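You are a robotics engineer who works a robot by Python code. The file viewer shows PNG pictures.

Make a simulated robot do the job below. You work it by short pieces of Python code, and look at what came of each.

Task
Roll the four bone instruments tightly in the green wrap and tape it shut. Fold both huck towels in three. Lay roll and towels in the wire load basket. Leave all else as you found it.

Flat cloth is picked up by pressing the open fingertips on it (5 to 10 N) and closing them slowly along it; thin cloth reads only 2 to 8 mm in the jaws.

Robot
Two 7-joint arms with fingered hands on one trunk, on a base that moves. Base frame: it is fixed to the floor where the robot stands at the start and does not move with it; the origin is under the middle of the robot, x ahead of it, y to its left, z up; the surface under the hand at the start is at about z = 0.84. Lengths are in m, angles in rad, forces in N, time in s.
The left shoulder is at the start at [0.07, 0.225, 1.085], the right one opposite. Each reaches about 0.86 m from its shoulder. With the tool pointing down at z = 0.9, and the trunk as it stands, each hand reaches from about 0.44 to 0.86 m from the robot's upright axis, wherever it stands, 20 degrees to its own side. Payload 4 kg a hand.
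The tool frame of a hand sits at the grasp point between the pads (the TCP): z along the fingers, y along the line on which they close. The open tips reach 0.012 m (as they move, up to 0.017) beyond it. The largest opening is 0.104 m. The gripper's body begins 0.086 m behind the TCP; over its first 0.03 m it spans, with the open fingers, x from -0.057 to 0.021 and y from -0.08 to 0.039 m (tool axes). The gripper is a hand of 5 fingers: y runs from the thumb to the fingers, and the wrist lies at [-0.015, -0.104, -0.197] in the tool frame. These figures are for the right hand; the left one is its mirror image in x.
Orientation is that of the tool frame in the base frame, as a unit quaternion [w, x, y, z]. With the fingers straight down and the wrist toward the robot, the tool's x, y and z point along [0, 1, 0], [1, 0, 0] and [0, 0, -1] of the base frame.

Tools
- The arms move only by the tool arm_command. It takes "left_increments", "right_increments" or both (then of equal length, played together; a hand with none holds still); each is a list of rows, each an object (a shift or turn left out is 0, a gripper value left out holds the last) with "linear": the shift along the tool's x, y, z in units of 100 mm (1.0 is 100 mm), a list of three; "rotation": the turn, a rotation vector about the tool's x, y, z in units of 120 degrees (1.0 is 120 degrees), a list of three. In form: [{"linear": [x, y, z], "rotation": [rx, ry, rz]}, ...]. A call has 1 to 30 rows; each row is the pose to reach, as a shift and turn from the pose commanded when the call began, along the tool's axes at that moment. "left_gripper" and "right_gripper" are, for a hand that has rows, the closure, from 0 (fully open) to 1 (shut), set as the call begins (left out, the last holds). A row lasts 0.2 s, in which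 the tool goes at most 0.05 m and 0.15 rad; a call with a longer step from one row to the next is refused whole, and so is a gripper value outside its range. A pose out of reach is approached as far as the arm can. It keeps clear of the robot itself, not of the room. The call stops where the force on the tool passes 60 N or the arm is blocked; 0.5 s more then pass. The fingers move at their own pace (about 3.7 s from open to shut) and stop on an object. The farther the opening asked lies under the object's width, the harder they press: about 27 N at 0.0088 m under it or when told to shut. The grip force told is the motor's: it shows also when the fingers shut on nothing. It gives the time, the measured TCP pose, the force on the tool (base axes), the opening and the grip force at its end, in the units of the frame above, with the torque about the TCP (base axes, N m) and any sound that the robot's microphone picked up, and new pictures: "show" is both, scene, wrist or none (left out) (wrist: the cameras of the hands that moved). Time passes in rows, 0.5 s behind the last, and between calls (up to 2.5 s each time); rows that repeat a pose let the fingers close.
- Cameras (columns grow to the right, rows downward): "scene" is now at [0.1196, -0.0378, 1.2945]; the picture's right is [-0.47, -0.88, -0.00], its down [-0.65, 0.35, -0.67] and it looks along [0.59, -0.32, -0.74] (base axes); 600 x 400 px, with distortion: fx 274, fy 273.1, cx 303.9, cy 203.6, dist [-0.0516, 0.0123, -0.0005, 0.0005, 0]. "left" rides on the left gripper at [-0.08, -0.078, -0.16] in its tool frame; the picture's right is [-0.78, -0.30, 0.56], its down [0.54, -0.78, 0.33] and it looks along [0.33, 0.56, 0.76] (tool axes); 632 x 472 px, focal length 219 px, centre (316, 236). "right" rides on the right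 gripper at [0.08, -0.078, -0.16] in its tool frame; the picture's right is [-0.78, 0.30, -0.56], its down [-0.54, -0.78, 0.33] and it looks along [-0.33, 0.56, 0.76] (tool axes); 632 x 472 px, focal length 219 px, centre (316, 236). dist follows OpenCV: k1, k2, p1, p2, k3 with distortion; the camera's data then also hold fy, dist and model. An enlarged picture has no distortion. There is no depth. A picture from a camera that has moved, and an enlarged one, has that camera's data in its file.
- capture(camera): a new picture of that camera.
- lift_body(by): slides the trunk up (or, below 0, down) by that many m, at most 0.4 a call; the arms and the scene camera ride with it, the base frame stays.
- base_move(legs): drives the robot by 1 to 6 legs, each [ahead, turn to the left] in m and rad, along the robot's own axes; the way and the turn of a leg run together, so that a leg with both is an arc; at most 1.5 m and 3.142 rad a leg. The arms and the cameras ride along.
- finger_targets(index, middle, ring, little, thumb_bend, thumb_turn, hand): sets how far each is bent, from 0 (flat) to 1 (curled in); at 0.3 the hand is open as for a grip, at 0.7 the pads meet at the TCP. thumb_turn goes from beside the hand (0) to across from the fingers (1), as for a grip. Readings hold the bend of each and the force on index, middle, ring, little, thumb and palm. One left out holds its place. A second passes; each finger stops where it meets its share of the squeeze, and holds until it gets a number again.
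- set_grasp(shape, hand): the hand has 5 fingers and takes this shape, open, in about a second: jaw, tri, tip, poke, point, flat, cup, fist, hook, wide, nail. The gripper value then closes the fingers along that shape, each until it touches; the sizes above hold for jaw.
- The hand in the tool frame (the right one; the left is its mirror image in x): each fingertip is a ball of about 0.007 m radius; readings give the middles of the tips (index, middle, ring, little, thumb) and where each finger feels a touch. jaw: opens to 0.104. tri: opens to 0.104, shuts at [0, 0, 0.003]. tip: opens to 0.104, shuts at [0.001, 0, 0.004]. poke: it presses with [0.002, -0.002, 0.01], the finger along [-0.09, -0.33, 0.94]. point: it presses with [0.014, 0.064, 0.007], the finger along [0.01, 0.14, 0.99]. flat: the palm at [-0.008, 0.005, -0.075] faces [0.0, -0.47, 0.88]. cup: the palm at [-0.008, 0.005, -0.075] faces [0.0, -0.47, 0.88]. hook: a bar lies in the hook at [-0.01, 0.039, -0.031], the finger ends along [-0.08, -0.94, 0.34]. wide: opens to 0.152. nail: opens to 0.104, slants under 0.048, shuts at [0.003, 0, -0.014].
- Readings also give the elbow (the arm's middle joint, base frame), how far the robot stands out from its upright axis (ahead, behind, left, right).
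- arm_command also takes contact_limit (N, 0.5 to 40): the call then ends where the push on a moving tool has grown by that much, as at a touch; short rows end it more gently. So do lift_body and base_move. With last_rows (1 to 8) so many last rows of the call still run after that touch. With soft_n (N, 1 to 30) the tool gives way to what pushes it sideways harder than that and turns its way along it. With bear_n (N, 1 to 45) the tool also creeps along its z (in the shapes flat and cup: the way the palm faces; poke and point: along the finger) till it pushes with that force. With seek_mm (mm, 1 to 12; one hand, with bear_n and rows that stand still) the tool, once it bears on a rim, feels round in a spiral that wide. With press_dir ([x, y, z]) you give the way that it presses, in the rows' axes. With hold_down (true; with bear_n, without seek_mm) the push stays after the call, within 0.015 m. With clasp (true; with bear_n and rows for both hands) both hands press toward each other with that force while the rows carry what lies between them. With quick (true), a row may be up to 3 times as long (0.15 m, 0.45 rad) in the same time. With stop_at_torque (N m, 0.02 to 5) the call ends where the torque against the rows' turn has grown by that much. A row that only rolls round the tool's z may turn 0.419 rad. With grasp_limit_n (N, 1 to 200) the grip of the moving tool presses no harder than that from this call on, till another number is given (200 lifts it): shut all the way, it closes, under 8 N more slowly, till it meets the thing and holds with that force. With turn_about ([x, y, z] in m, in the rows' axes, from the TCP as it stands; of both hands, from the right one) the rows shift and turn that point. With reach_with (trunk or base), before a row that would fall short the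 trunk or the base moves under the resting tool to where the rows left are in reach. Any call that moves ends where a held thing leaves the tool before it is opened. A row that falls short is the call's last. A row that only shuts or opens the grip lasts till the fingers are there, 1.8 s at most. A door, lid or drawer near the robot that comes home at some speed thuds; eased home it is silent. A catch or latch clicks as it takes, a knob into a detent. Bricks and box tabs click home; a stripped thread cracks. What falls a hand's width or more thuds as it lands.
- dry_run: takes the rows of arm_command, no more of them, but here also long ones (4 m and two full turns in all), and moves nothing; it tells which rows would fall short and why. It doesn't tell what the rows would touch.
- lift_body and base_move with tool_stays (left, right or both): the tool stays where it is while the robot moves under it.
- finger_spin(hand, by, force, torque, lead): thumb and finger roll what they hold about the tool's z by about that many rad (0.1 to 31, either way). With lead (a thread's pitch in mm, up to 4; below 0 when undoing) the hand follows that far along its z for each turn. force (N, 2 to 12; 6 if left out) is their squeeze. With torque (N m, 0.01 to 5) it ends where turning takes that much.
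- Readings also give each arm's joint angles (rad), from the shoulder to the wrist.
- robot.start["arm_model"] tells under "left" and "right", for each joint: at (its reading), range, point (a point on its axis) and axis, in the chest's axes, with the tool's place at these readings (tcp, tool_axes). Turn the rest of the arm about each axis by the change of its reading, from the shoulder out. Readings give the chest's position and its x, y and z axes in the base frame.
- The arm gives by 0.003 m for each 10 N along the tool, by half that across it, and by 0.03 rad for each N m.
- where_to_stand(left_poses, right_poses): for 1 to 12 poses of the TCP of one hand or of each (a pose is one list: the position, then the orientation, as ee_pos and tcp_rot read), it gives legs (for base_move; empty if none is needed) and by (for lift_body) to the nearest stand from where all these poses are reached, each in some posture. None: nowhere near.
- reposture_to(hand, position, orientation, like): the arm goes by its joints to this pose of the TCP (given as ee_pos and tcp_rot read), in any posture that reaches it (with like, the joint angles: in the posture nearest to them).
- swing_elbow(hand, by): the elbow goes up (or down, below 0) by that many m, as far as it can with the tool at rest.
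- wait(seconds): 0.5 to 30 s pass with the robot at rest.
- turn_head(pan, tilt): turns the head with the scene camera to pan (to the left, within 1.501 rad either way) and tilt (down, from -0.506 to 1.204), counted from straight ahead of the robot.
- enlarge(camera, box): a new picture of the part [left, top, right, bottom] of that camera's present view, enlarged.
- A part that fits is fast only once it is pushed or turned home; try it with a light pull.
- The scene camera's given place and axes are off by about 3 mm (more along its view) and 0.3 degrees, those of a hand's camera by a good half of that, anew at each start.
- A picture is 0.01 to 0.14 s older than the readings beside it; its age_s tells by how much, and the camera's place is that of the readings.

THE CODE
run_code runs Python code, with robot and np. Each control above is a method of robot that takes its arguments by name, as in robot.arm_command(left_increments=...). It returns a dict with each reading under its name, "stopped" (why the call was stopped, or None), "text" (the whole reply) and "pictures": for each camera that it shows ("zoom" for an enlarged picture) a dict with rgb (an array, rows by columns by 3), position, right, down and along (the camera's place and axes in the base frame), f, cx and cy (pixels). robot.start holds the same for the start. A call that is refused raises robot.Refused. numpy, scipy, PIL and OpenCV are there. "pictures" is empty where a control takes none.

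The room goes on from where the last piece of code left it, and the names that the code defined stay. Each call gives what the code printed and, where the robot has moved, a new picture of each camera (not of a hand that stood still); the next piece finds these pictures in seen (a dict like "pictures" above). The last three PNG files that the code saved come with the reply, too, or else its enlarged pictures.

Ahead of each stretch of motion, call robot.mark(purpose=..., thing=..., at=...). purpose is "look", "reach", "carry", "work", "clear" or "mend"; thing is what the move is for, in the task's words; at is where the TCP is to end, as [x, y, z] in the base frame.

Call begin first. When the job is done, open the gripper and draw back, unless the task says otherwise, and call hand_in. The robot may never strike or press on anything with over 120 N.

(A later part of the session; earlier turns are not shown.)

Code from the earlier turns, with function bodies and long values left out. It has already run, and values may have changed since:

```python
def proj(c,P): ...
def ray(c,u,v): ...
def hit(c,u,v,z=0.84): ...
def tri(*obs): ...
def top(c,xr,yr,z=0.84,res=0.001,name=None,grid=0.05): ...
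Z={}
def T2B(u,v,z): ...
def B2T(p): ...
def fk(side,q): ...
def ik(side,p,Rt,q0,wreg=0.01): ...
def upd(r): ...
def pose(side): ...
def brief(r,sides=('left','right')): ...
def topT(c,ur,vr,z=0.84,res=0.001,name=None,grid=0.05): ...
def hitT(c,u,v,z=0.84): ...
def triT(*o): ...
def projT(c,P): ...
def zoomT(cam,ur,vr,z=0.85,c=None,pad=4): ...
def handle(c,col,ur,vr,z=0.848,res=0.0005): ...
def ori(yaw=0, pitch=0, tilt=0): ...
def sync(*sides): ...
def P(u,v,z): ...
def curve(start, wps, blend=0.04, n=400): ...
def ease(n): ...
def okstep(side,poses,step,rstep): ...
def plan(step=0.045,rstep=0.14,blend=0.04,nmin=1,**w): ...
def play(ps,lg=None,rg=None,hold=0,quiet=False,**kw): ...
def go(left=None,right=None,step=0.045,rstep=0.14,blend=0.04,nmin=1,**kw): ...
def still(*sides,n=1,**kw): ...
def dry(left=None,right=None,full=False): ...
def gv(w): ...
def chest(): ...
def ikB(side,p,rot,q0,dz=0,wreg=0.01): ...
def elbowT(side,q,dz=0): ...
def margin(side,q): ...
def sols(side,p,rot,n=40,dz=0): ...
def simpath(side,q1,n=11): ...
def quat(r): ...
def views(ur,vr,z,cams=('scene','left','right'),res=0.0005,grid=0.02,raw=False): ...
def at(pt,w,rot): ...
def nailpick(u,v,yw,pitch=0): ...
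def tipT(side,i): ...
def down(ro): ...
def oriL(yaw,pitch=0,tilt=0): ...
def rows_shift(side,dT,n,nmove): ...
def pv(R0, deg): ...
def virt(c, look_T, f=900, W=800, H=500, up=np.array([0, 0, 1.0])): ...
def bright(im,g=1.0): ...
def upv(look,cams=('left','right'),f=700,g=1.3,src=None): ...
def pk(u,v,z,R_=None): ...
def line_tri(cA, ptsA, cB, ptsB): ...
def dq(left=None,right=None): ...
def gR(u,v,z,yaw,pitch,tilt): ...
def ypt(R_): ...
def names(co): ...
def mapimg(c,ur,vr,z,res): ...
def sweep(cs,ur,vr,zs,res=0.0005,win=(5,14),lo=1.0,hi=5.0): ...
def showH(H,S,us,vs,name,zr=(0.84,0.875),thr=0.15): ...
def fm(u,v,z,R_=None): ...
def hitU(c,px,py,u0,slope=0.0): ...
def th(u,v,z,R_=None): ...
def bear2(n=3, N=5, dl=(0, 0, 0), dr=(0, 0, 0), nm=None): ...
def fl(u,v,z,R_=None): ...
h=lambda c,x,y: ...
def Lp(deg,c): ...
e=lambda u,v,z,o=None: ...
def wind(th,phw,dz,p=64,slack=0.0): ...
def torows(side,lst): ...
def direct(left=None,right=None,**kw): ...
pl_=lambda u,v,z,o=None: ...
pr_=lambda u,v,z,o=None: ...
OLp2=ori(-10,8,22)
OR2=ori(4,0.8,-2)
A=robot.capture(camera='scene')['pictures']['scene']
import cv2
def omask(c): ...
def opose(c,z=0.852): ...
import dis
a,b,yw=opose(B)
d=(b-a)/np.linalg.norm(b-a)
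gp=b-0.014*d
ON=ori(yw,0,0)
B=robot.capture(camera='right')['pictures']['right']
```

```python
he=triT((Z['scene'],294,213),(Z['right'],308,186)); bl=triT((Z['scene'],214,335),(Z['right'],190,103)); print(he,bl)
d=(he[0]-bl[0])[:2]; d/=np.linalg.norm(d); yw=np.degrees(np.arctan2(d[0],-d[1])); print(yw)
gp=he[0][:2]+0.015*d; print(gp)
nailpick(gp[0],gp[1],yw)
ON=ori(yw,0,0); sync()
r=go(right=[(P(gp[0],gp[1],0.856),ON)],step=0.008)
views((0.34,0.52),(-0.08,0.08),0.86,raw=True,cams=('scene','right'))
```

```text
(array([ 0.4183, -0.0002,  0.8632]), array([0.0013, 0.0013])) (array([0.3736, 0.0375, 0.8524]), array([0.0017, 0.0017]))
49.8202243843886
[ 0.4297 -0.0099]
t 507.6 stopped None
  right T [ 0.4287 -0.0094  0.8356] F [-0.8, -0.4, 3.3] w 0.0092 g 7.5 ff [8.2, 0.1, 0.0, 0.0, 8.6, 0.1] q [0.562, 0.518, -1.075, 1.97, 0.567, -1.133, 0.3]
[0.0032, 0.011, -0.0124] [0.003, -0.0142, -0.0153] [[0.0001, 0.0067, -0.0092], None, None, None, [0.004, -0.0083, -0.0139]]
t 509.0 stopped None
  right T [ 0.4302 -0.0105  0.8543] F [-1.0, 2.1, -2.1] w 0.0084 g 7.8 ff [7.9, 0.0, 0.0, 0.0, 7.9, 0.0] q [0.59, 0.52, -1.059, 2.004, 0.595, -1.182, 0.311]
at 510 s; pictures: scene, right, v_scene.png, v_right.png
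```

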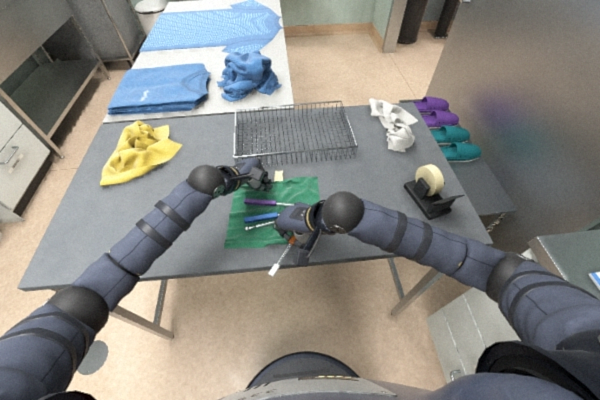

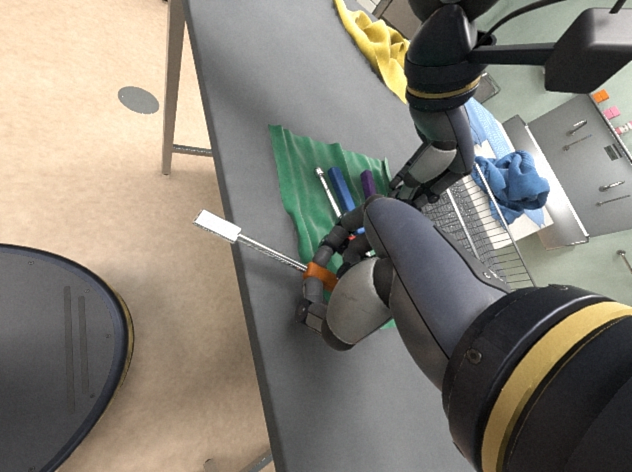

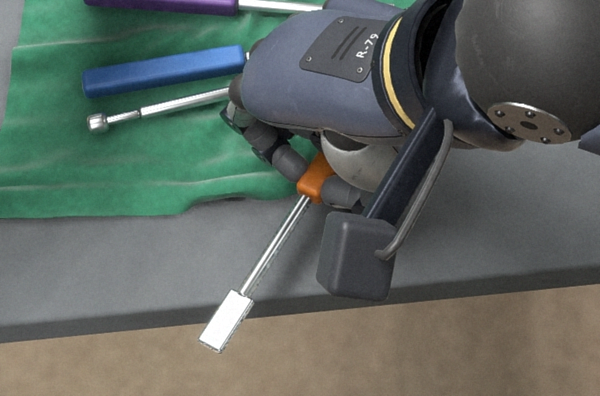

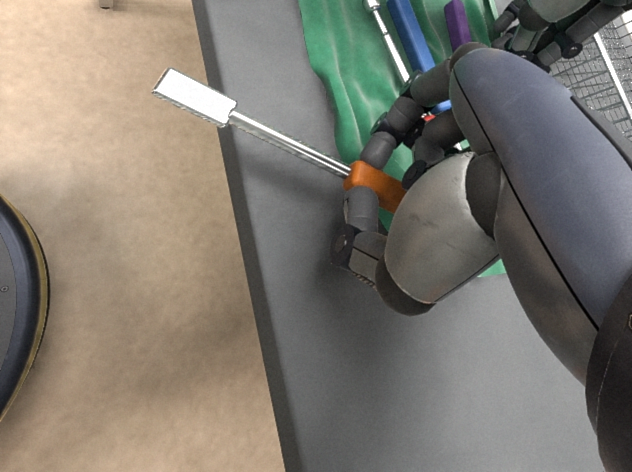

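```python
he=triT((Z['scene'],308,192),(Z['right'],352,176)); bl=triT((Z['scene'],209,347),(Z['right'],160,80)); print(he,bl)
pR,oR=pose('right'); print(oR.inv().apply(P(*he[0])-pR),oR.inv().apply(P(*bl[0])-pR))
lw=[(P(0.60,0.06,0.885),OLp2),(P(0.53,0.17,0.92),ori(0,6,24)),(P(0.47,0.205,0.915),ori(0,4,22))]
ON2=ori(-2,0,0)
rw=[(P(0.445,-0.01,0.872),ori(42,0,0)),(P(0.50,0.008,0.878),ori(15,0,0)),(P(0.536,0.019,0.872),ON2)]
print(dq(left=lw,right=rw))
robot.mark(purpose='mend',thing='lay the orange instrument back on the wrap',at=list(P(0.538,0.019,0.85)))
r=go(left=lw[:2],step=0.04,lg=gv(0.045))
r=go(left=lw[2:],right=rw,step=0.025,rstep=0.11)
views((0.42,0.62),(-0.11,0.16),0.855,raw=True)
```

```text
(array([ 0.416 , -0.0073,  0.8747]), array([0.0014, 0.0014])) (array([0.3454, 0.0418, 0.8746]), array([0.0011, 0.0011]))
[ 0.013  -0.0069 -0.0203] [ 0.0986 -0.0149 -0.0198]
every row is in reach
t 513.7 stopped None
  left T [0.5294 0.1702 0.9162] F [-3.1, -1.0, 1.8] w 0.0432 g 0.1 ff [0.0, 0.0, 0.0, 0.0, 0.0, 0.1] q [0.377, 0.827, -0.593, 2.021, 0.646, -0.969, 0.929]
t 516.1 stopped None
  left T [0.4703 0.2054 0.9143] F [-1.9, -1.3, 1.2] w 0.0432 g 0.0 ff [0.1, 0.1, 0.0, 0.0, 0.0, 0.0] q [0.206, 1.031, -0.529, 2.194, 0.649, -0.922, 1.016]
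  right T [0.5363 0.0187 0.8711] F [-3.3, 0.4, -1.8] w 0.008 g 8.4 ff [7.9, 0.0, 0.1, 0.1, 7.9, 0.1] q [0.648, 0.117, -0.97, 1.66, 0.058, -1.583, 1.002]
at 516 s; pictures: scene, right, left, v_scene.png, v_left.png, v_right.png
```

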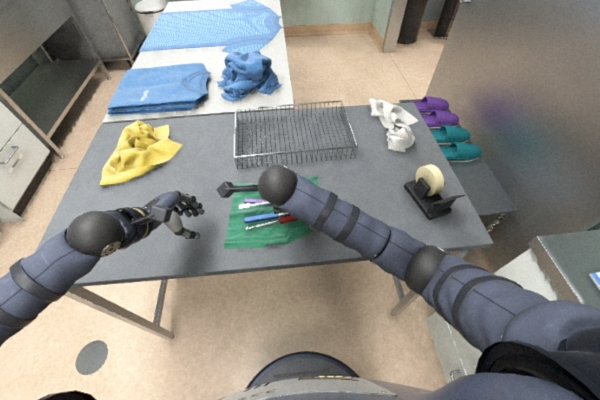

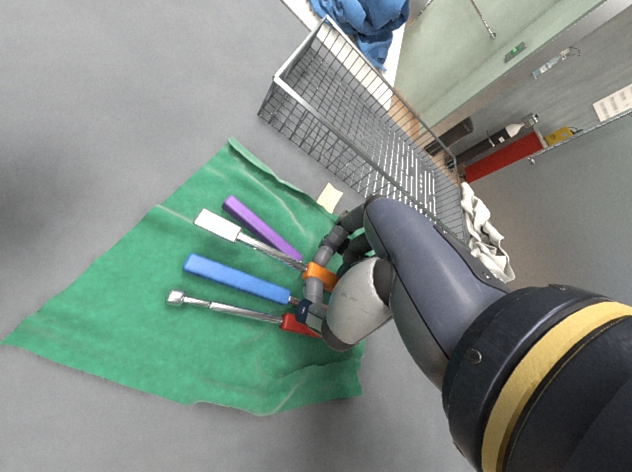

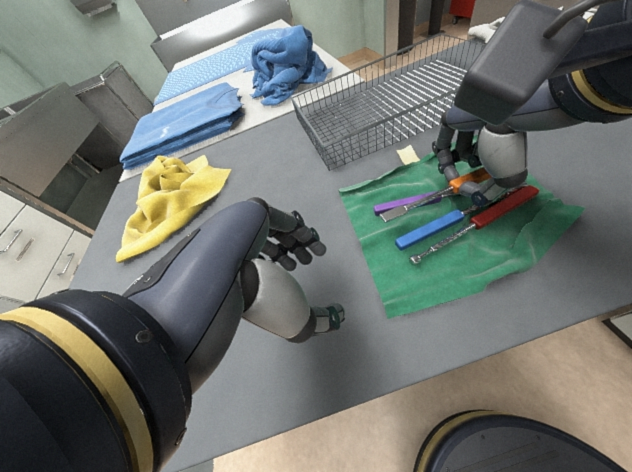

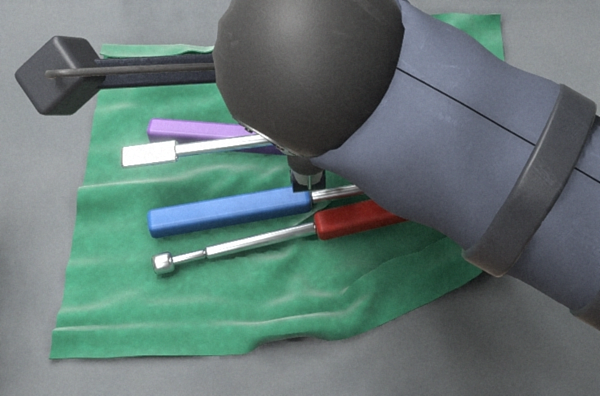

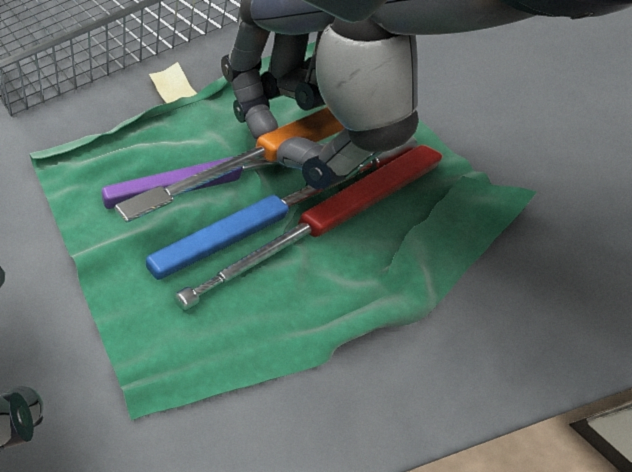

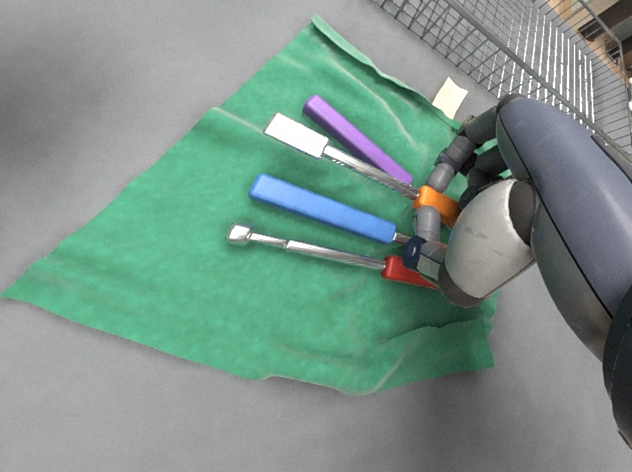

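```python
bl=triT((Z['left'],121,212),(Z['right'],271,122)); he=triT((Z['left'],262,148),(Z['right'],417,195)); print(bl,he)
ON2=ori(-5,0,0)
r=go(right=[(P(0.539,0.017,0.858),ON2),(P(0.539,0.017,0.8465),ON2)],step=0.006,contact_limit=5)
r=still('right',n=1,rg=gv(0.024))
ORH=ori(0,3,-14)
r=go(right=[(P(0.539,0.017,0.872),ON2),(P(0.50,-0.05,0.91),ORH)],step=0.025)
views((0.41,0.62),(-0.11,0.16),0.85,raw=True)
```

```text
(array([0.5318, 0.1181, 0.879 ]), array([0.0013, 0.0013])) (array([0.538 , 0.0284, 0.8767]), array([0.0007, 0.0007]))
t 517.6 stopped None
  right T [0.5385 0.017  0.8467] F [-1.9, 1.1, -0.5] w 0.008 g 8.3 ff [7.7, 0.0, 0.0, 0.1, 7.8, 0.0] q [0.62, 0.108, -0.977, 1.604, 0.016, -1.541, 1.044]
t 518.4 stopped None
  right T [0.5394 0.0178 0.8466] F [-2.5, -0.1, -0.4] w 0.012 g 0.0 ff [0.1, 0.0, 0.0, 0.0, 0.1, 0.1] q [0.618, 0.105, -0.981, 1.6, 0.002, -1.541, 1.054]
t 520.2 stopped None
  right T [ 0.5001 -0.0504  0.9108] F [-0.7, 2.2, -2.4] w 0.024 g 0.1 ff [0.1, 0.0, 0.1, 0.1, 0.0, 0.1] q [0.473, 0.419, -0.778, 2.058, 0.244, -1.44, 0.993]
at 520 s; pictures: scene, right, v_scene.png, v_left.png, v_right.png
```

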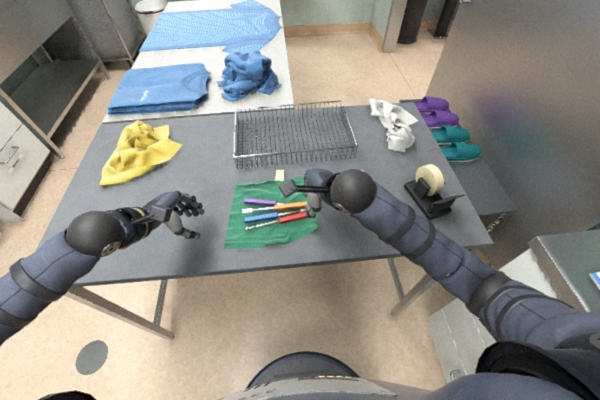

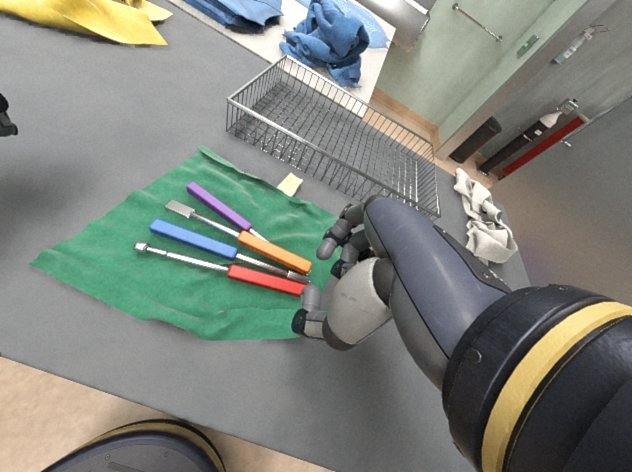

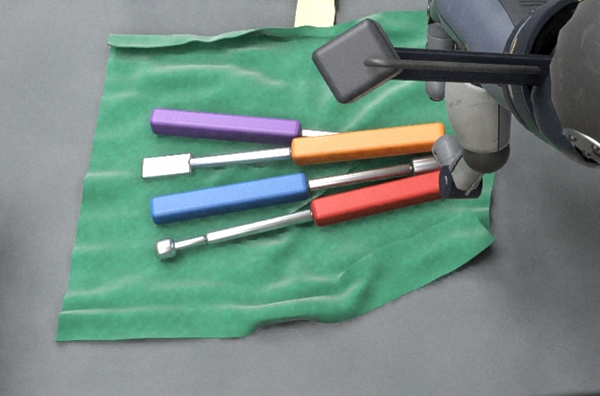

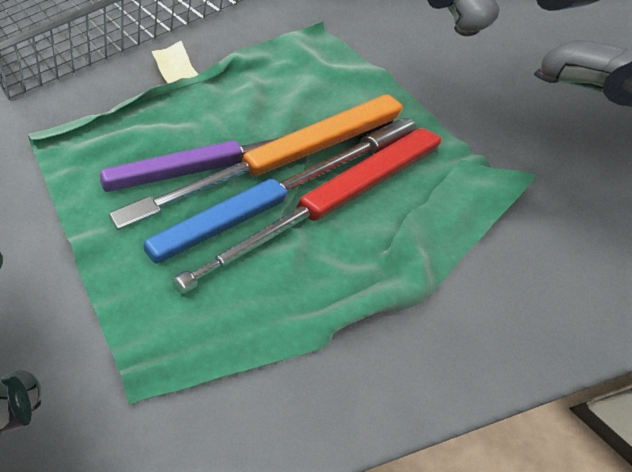

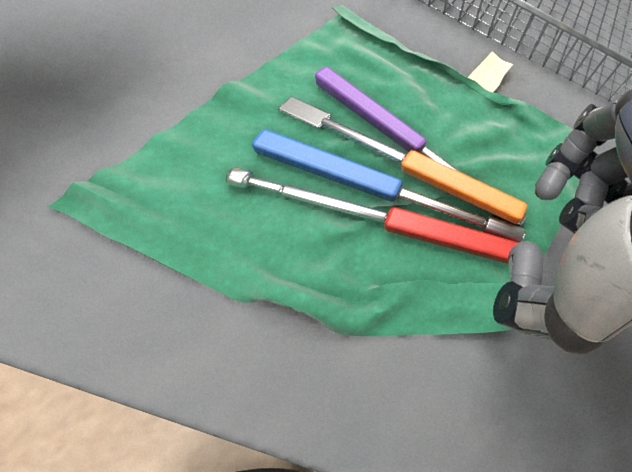

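```python
topT(Z['left'],(0.40,0.66),(-0.11,0.17),z=0.843,res=0.0004,name='t_left.png',grid=0.02)
topT(Z['scene'],(0.40,0.66),(-0.11,0.17),z=0.843,res=0.0004,name='t_scene.png',grid=0.02)
views((0.44,0.52),(-0.09,0.0),0.845,raw=True,cams=('left',))
```

```text
at 520 s; pictures: t_left.png, t_scene.png, v_left.png
```

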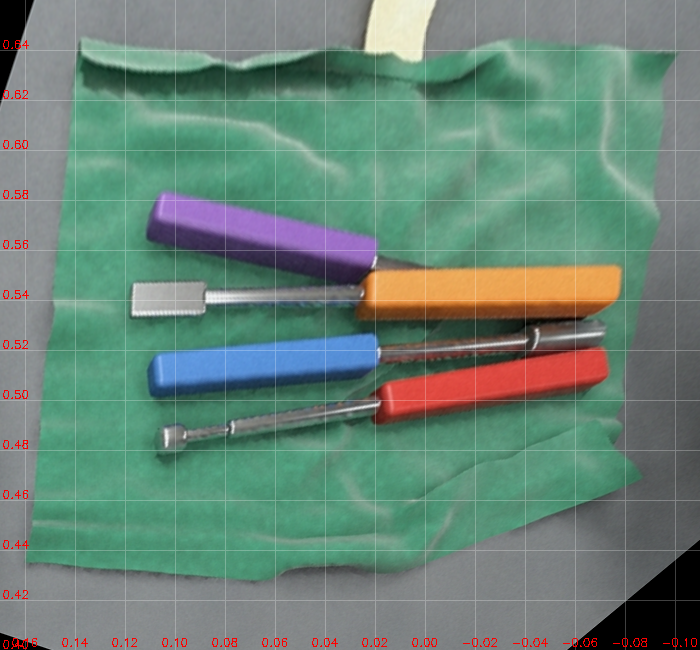

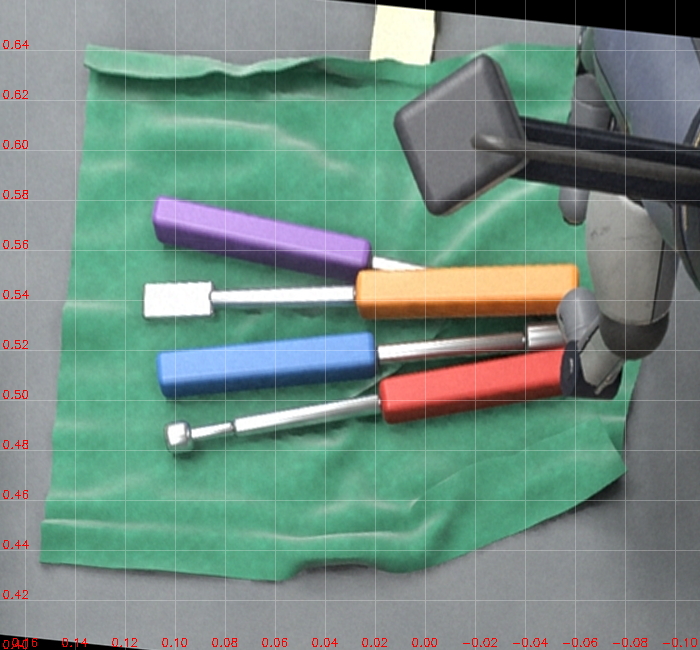

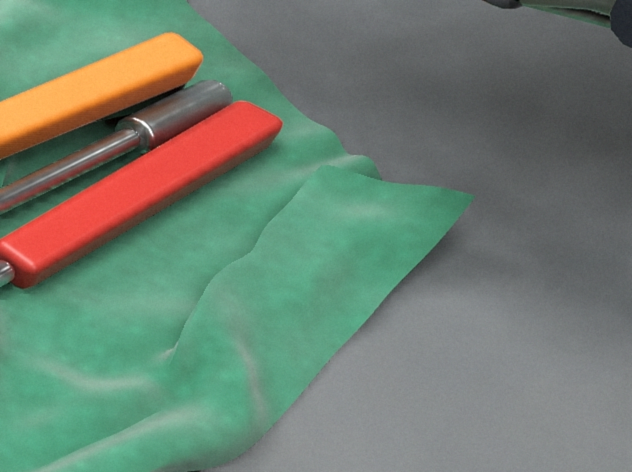

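```python
robot.mark(purpose='mend',thing='smooth the wrap corner',at=list(P(0.42,-0.058,0.853)))
upd(robot.set_grasp(shape='jaw',hand='right')); sync()
OLF=ori(0,0,7); ORF=ori(0,0,-5)
ORd=ori(0,-7,-3)
FI=np.array([-0.002,0.026,0.005])   # between index and middle at opening 0.036
rw=[at(FI,P(0.475,-0.06,0.895),ORd),at(FI,P(0.468,-0.060,0.858),ORd)]
lw=[(P(0.465,0.18,0.91),ori(0,2,18)),(P(0.462,0.16,0.90),ori(0,2,16))]
print(dq(left=lw+[(P(0.42,0.128,0.87),OLF)],right=rw+[(P(0.405,-0.055,0.856),ORd)]))
r=still('right',n=1,rg=gv(0.036)) if False else None
r=go(left=lw,right=rw,step=0.005,rg=gv(0.036),lg=gv(0.036))
print([np.round(tipT('right',i),4) for i in range(5)])
```

```text
every row is in reach
t 527.1 stopped None
  left T [0.4619 0.1596 0.9008] F [-0.9, 0.3, 0.1] w 0.0368 g 0.1 ff [0.1, 0.0, 0.0, 0.1, 0.0, 0.1] q [0.316, 0.84, -0.661, 2.222, 0.471, -1.206, 1.044]
  right T [ 0.4422 -0.0585  0.8658] F [-0.7, 1.5, -0.9] w 0.036 g 0.0 ff [0.0, 0.0, 0.1, 0.1, 0.0, 0.0] q [0.452, 0.384, -0.883, 2.061, 0.213, -1.677, 0.997]
[array([ 0.4665, -0.0525,  0.8585]), array([ 0.4666, -0.0694,  0.8581]), array([ 0.4685, -0.0876,  0.861 ]), array([ 0.4713, -0.1022,  0.8715]), array([ 0.416 , -0.0594,  0.8658])]
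at 527 s; pictures: scene, right, left
```

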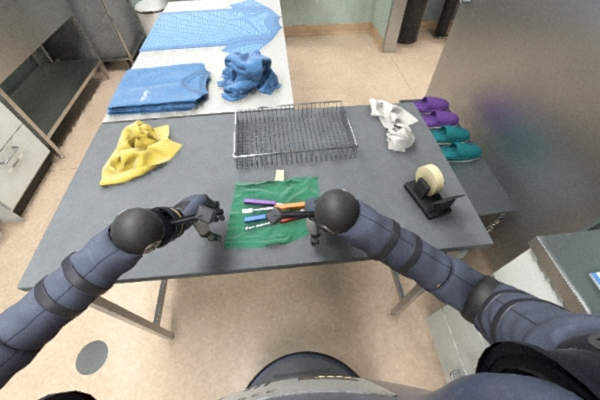

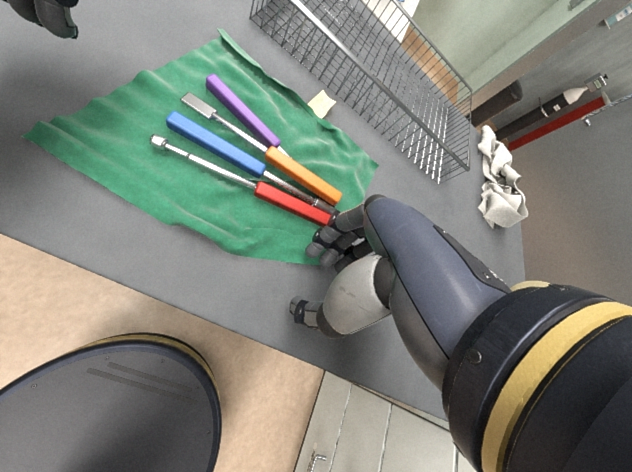

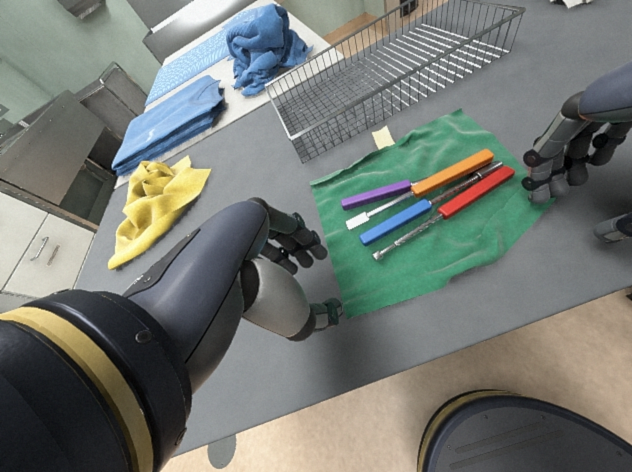

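```python
p,o=pose('right'); t=B2T(p)
r=go(right=[(P(t[0]+0.002,t[1],t[2]-0.0085),o)],step=0.006)
r=still('right',n=3,bear_n=4,press_dir=list(down(o)))
print([np.round(tipT('right',i),4) for i in (0,1,4)])
p,o=pose('right'); t=B2T(p)
r=go(right=[(P(t[0]-0.033,t[1]+0.002,t[2]),o)],step=0.008,bear_n=4,press_dir=list(down(o)))
sync(); p,o=pose('right'); t=B2T(p)
r=go(right=[(P(t[0],t[1],t[2]+0.014),o),(P(0.455,-0.052,0.878),ORF)],step=0.02)
sync()
views((0.40,0.60),(-0.11,0.17),0.85,raw=True,cams=('scene','left'))
```

```text
t 528.0 stopped None
  right T [ 0.4444 -0.058   0.8572] F [-4.0, 0.3, -0.5] w 0.036 g 0.1 ff [0.1, 0.1, 0.0, 0.0, 0.0, 0.0] q [0.443, 0.386, -0.888, 2.04, 0.204, -1.649, 0.995]
t 529.1 stopped None
  right T [ 0.4447 -0.0586  0.8552] F [-1.8, 0.1, 3.3] w 0.0368 g 0.1 ff [0.0, 0.1, 0.0, 0.0, 0.0, 0.1] q [0.438, 0.389, -0.888, 2.039, 0.194, -1.637, 0.995]
[array([ 0.4691, -0.0526,  0.8482]), array([ 0.4693, -0.0682,  0.8485]), array([ 0.4185, -0.0595,  0.855 ])]
t 530.8 stopped None
  right T [ 0.4125 -0.0563  0.8557] F [0.7, -0.7, 2.7] w 0.0364 g 0.1 ff [0.0, 0.0, 0.1, 0.0, 0.2, 0.1] q [0.382, 0.401, -0.92, 2.131, 0.143, -1.682, 1.031]
t 531.9 stopped None
  right T [ 0.4535 -0.0525  0.875 ] F [-2.9, 0.7, -2.5] w 0.0368 g 0.0 ff [0.0, 0.1, 0.0, 0.0, 0.0, 0.0] q [0.426, 0.394, -0.892, 2.094, 0.113, -1.597, 1.012]
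at 532 s; pictures: scene, right, v_scene.png, v_left.png
```

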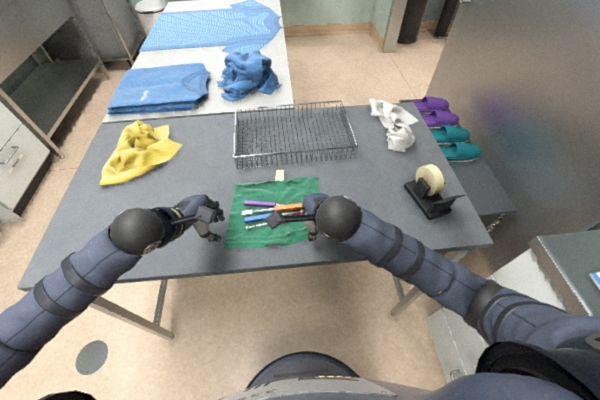

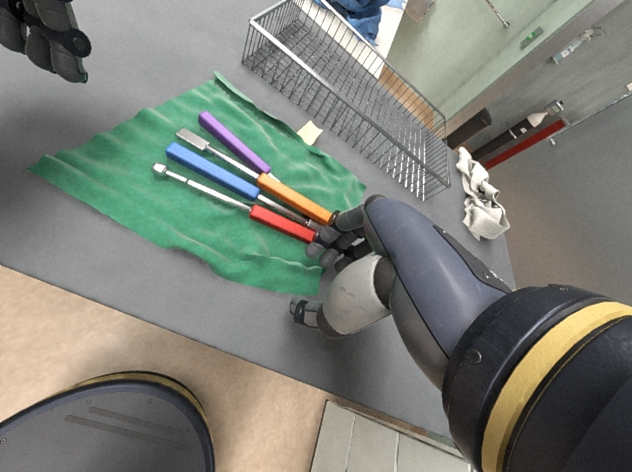

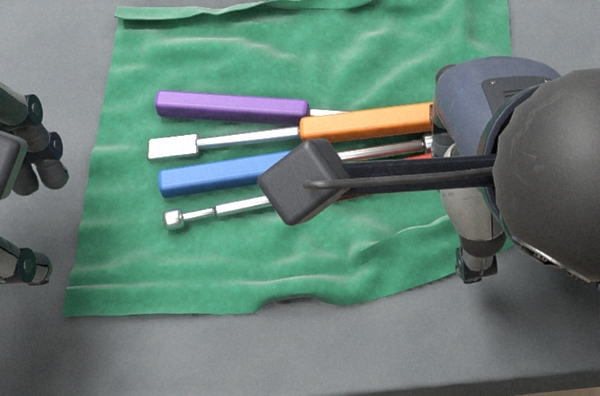

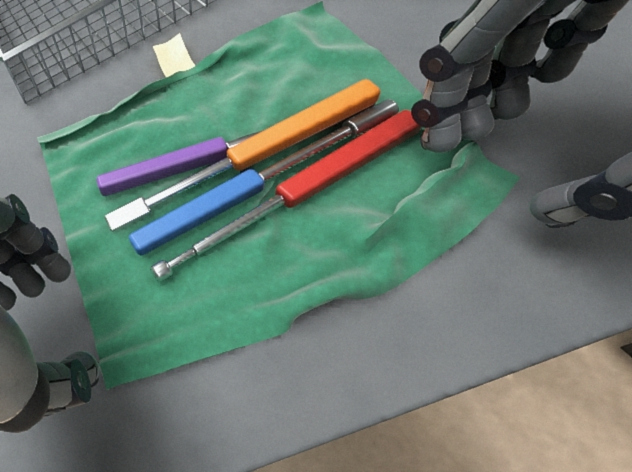

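```python
topT(Z['left'],(0.40,0.60),(-0.11,0.17),z=0.843,res=0.0004,name='t_left.png',grid=0.02)
topT(seen['right'],(0.40,0.60),(-0.11,0.17),z=0.843,res=0.0004,name='t_right.png',grid=0.02)
```

```text
at 532 s; pictures: t_left.png, t_right.png
```

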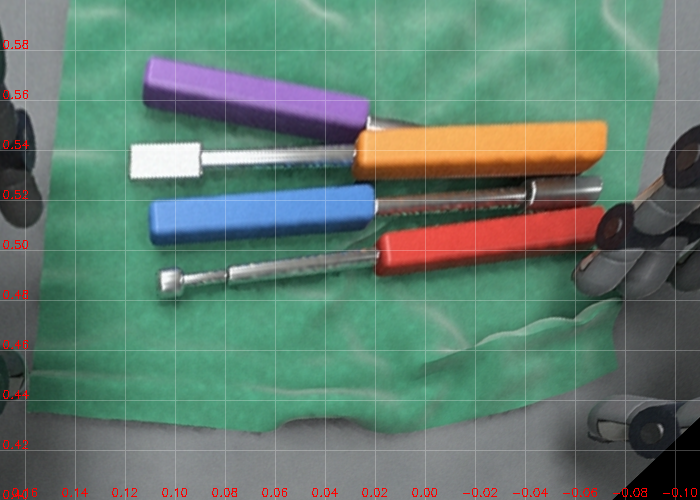

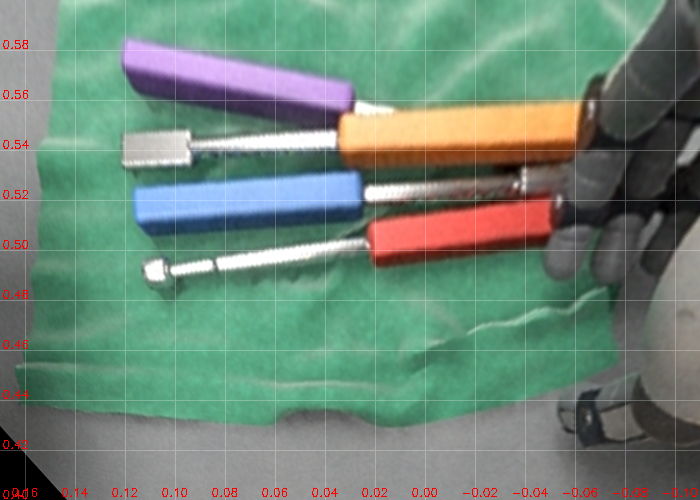

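```python
OLF=ori(-7,0,5); ORF=ori(7,0,-5)
lw=[(P(0.463,0.135,0.885),OLF),(P(0.463,0.124,0.868),OLF),(P(0.463,0.124,0.8555),OLF)]
rw=[(P(0.462,-0.047,0.875),ORF),(P(0.466,-0.046,0.866),ORF),(P(0.466,-0.046,0.8555),ORF)]
print(dq(left=lw,right=rw))
robot.mark(purpose='reach',thing='near edge of the wrap',at=list(lw[-1][0]))
r=go(left=lw,right=rw,step=0.015,lg=gv(0.035),rg=gv(0.027))
r=still('left','right',n=5,bear_n=7)
for s in ('left','right'): print([np.round(tipT(s,i),4) for i in (0,1,4)])
r=still('left','right',n=8,bear_n=7,lg=1.0,rg=1.0,grasp_limit_n=7)
r=still('left','right',n=2,lg=1.0,rg=1.0,grasp_limit_n=15)
views((0.40,0.60),(-0.11,0.17),0.85,raw=True)
```

```text
every row is in reach
t 533.8 stopped None
  left T [0.463  0.1238 0.8553] F [-2.7, 0.6, 0.8] w 0.0364 g 0.1 ff [0.1, 0.1, 0.1, 0.1, 0.0, 0.0] q [0.403, 0.675, -0.843, 2.107, 0.319, -1.316, 0.923]
  right T [ 0.4656 -0.0457  0.8557] F [-1.0, 1.2, 1.4] w 0.0264 g 0.0 ff [0.0, 0.8, 0.0, 0.1, 0.0, 0.1] q [0.435, 0.414, -0.904, 2.019, 0.168, -1.456, 0.915]
t 535.4 stopped None
  left T [0.463  0.123  0.8525] F [-2.1, 0.0, 6.4] w 0.036 g 0.0 ff [0.0, 0.7, 0.0, 0.0, 0.1, 0.1] q [0.398, 0.674, -0.852, 2.101, 0.3, -1.302, 0.916]
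  right T [ 0.4671 -0.0454  0.8539] F [-3.3, 1.5, 5.1] w 0.0264 g 0.1 ff [0.0, 5.9, 0.0, 0.1, 0.0, 0.0] q [0.429, 0.417, -0.908, 2.014, 0.154, -1.429, 0.911]
[array([0.4868, 0.1136, 0.8496]), array([0.4885, 0.1311, 0.8491]), array([0.437 , 0.1257, 0.8487])]
[array([ 0.4863, -0.0363,  0.8504]), array([ 0.4887, -0.0522,  0.8496]), array([ 0.4453, -0.0476,  0.851 ])]
t 539.1 stopped None
  left T [0.4623 0.1221 0.853 ] F [-2.5, -2.1, 7.6] w 0.0 g 7.1 ff [0.1, 0.0, 0.0, 0.0, 0.0, 0.0] q [0.398, 0.672, -0.852, 2.103, 0.304, -1.306, 0.916]
  right T [ 0.4661 -0.0449  0.8527] F [-1.1, 0.9, 6.5] w 0.0 g 7.4 ff [0.1, 0.0, 0.0, 0.0, 0.0, 0.0] q [0.429, 0.415, -0.906, 2.011, 0.161, -1.431, 0.909]
t 540.0 stopped None
  left T [0.4624 0.1224 0.8524] F [-3.2, -1.2, 6.1] w 0.0 g 14.4 ff [0.1, 0.0, 0.0, 0.0, 0.0, 0.1] q [0.398, 0.672, -0.852, 2.101, 0.302, -1.304, 0.916]
  right T [ 0.4662 -0.0441  0.8527] F [-1.1, 2.6, 6.8] w 0.0 g 15.0 ff [0.0, 0.1, 0.0, 0.1, 0.1, 0.1] q [0.429, 0.414, -0.908, 2.011, 0.161, -1.431, 0.909]
at 540 s; pictures: scene, right, left, v_scene.png, v_left.png, v_right.png
```

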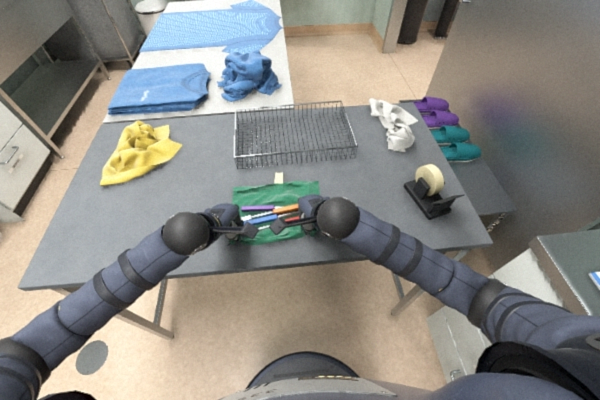

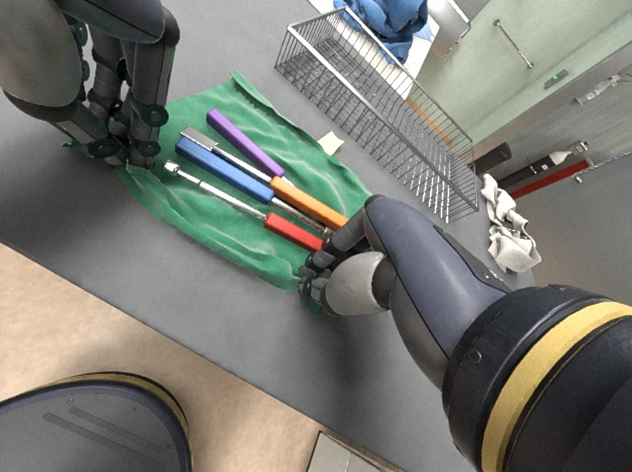

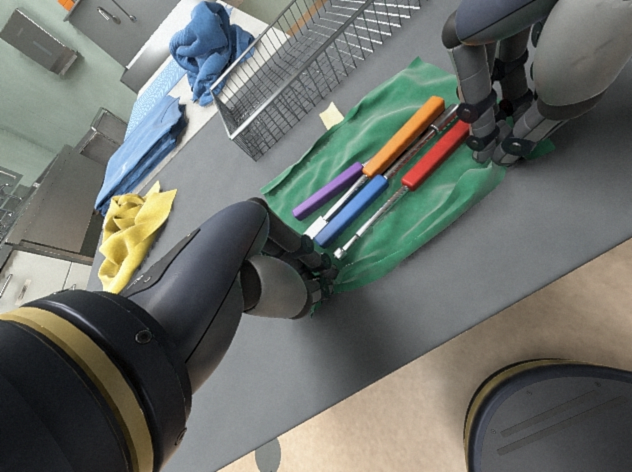

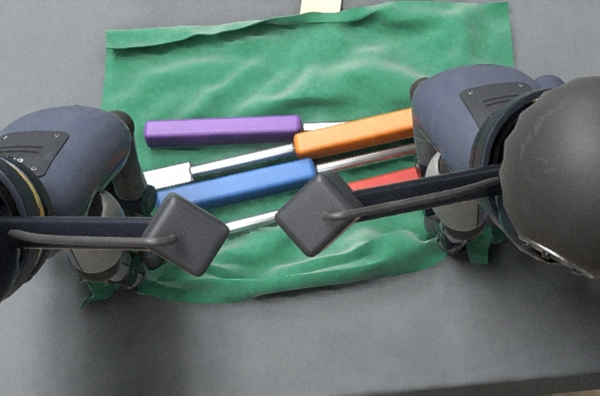

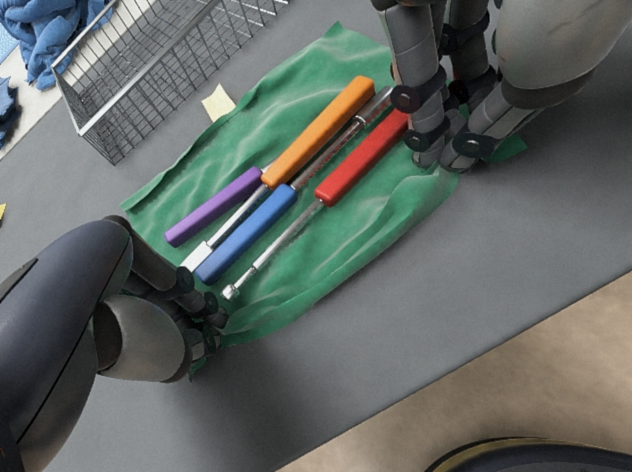

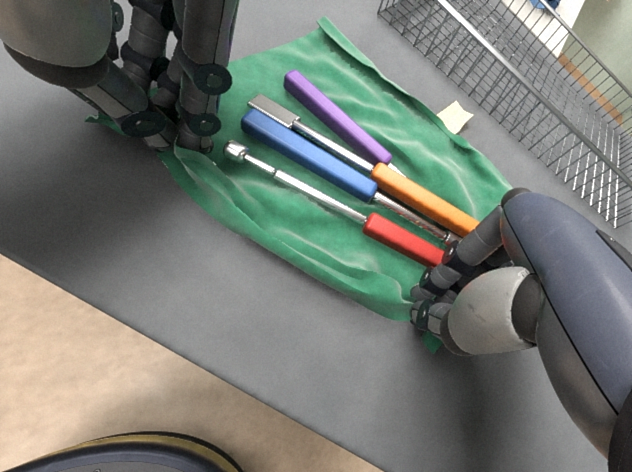

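```python
sync()
OLF2=ori(-7,-5,10); ORF2=ori(7,-5,-10)
lw=[(P(0.458,0.1235,0.868),OLF),(P(0.428,0.1245,0.875),OLF2)]
rw=[(P(0.461,-0.0455,0.868),ORF),(P(0.428,-0.0465,0.875),ORF2)]
print(dq(left=lw,right=rw))
robot.mark(purpose='work',thing='roll the near flap over the instruments',at=list(P(0.53,0.124,0.87)))
r=go(left=lw,right=rw,step=0.008); sync()
views((0.40,0.62),(-0.11,0.17),0.85,raw=True)
```

```text
every row is in reach
t 542.2 stopped None
  left T [0.4284 0.1258 0.872 ] F [-2.0, -0.2, 2.4] w 0.0 g 15.4 ff [0.0, 0.0, 0.0, 0.0, 0.1, 0.0] q [0.372, 0.73, -0.784, 2.206, 0.466, -1.372, 0.946]
  right T [ 0.4287 -0.0479  0.871 ] F [-0.7, 1.8, -1.5] w 0.0 g 15.1 ff [0.0, 0.1, 0.1, 0.0, 0.0, 0.1] q [0.386, 0.445, -0.84, 2.133, 0.288, -1.527, 0.935]
at 542 s; pictures: scene, right, left, v_scene.png, v_left.png, v_right.png
```

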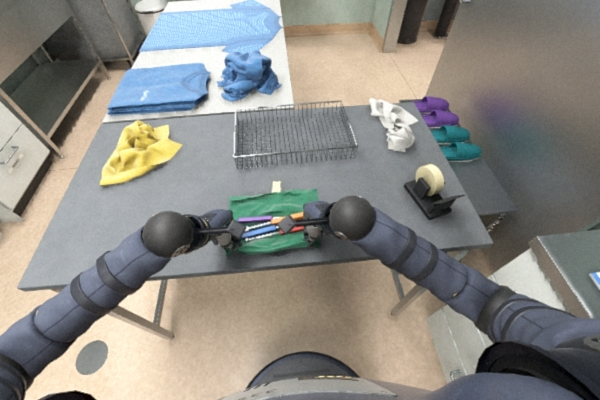

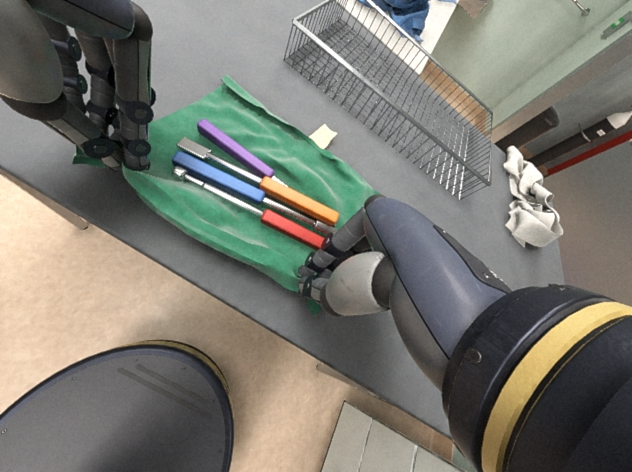

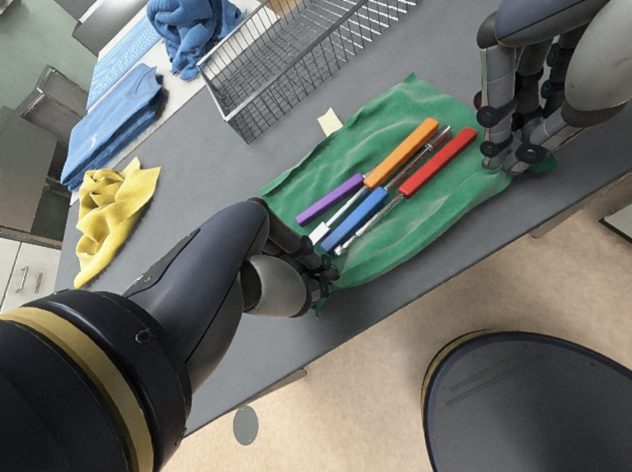

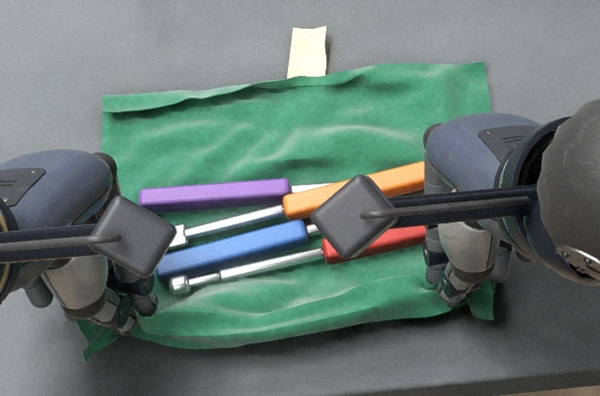

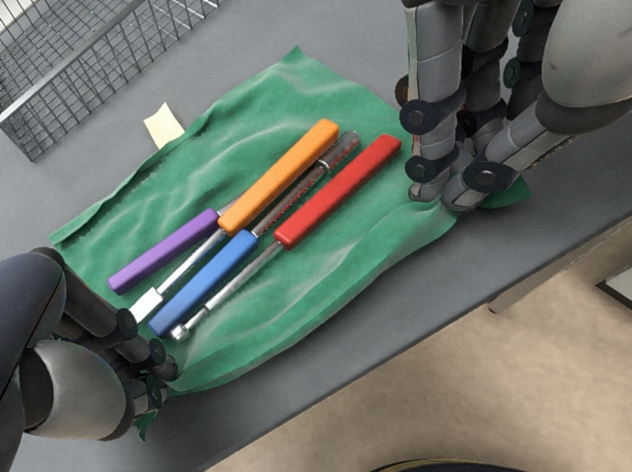

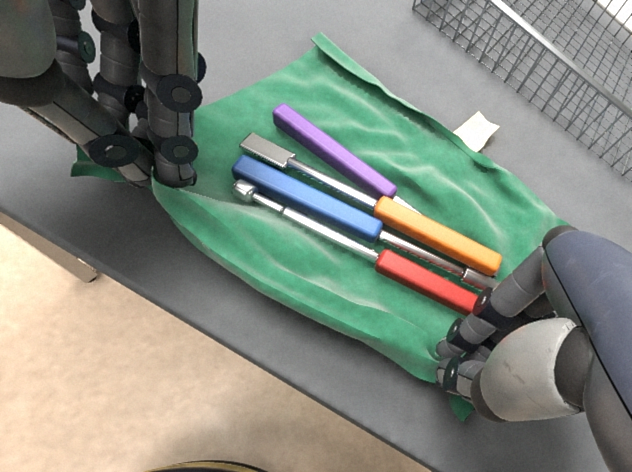

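```python
def both(u,z,p,tl=14,dv=0.0,du=0.0):
    return (P(u+du,0.128+dv,z),ori(-5,p,tl)),(P(u-du,-0.050-dv,z),ori(5,p,-tl))
st=[both(0.443,0.893,-10),both(0.465,0.908,-18,15),both(0.484,0.911,-25,16)]
print(dq(left=[s[0] for s in st],right=[s[1] for s in st]))
r=go(left=[s[0] for s in st],right=[s[1] for s in st],step=0.009)
views((0.42,0.62),(-0.11,0.17),0.86,raw=True)
```

```text
every row is in reach
t 544.8 stopped None
  left T [0.4841 0.1273 0.9111] F [-2.6, -2.4, -0.7] w 0.0 g 14.7 ff [0.1, 0.0, 0.1, 0.1, 0.0, 0.1] q [0.661, 0.581, -0.695, 1.843, 0.915, -1.627, 0.859]
  right T [ 0.484  -0.0493  0.9112] F [-1.2, 0.8, -3.6] w 0.0 g 15.5 ff [0.0, 0.0, 0.0, 0.0, 0.0, 0.0] q [0.634, 0.302, -0.658, 1.787, 0.7, -1.756, 0.869]
at 545 s; pictures: scene, right, left, v_scene.png, v_left.png, v_right.png
```

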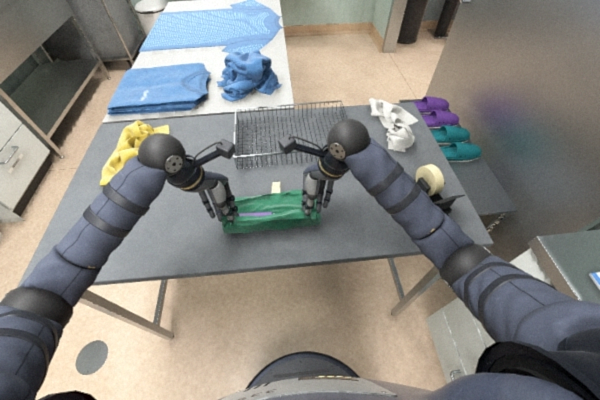

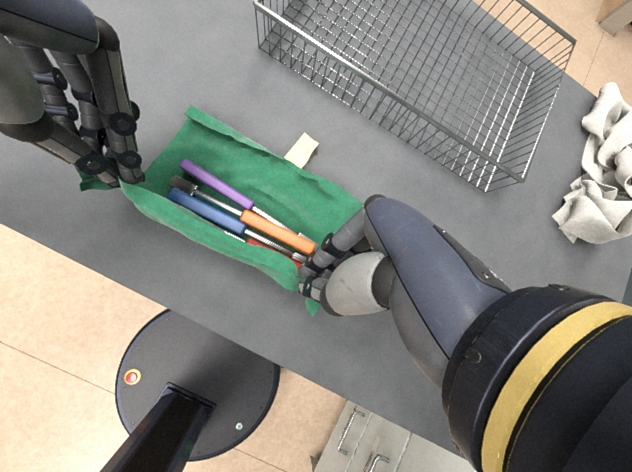

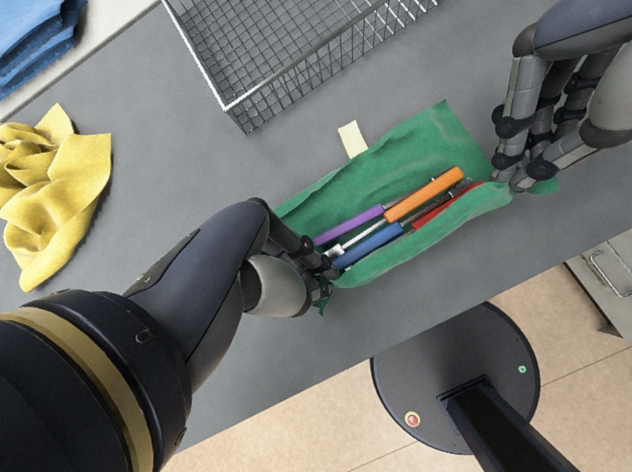

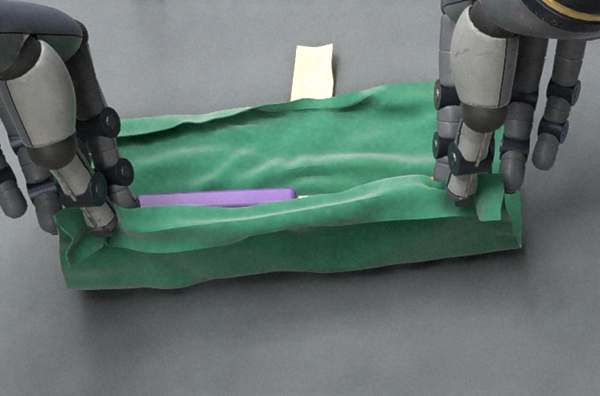

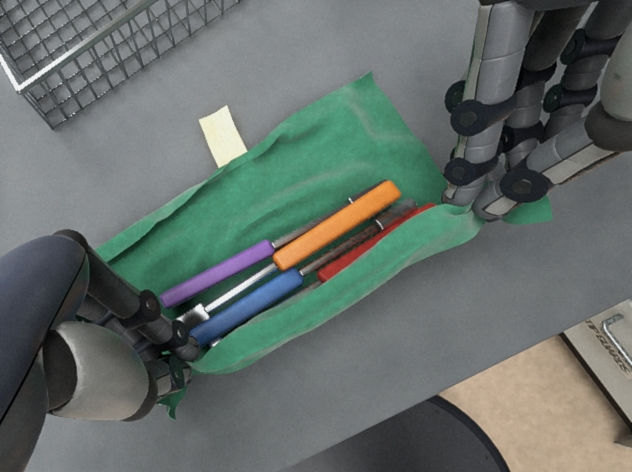

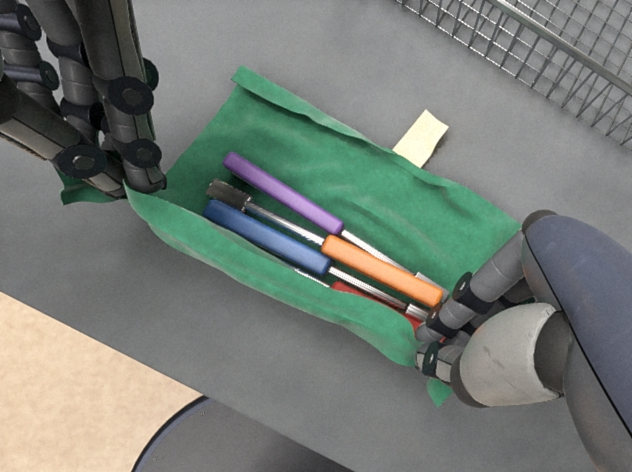

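```python
topT(Z['right'],(0.43,0.66),(-0.11,0.17),z=0.850,res=0.0004,name='t_right.png',grid=0.02)
topT(Z['left'],(0.43,0.66),(-0.11,0.17),z=0.850,res=0.0004,name='t_left.png',grid=0.02)
S_=Z['scene']
print([np.round(hitT(S_,x,y,0.842),4) for x,y in [(68,290),(200,283),(350,268),(520,249),(120,120),(310,100),(435,83)]])
```

```text
[array([0.4769, 0.1557, 0.842 ]), array([0.474 , 0.0863, 0.842 ]), array([0.475 , 0.0065, 0.842 ]), array([ 0.4773, -0.0855,  0.842 ]), array([0.5877, 0.1332, 0.842 ]), array([0.591, 0.023, 0.842]), array([ 0.5961, -0.0512,  0.842 ])]
at 545 s; pictures: t_right.png, t_left.png
```

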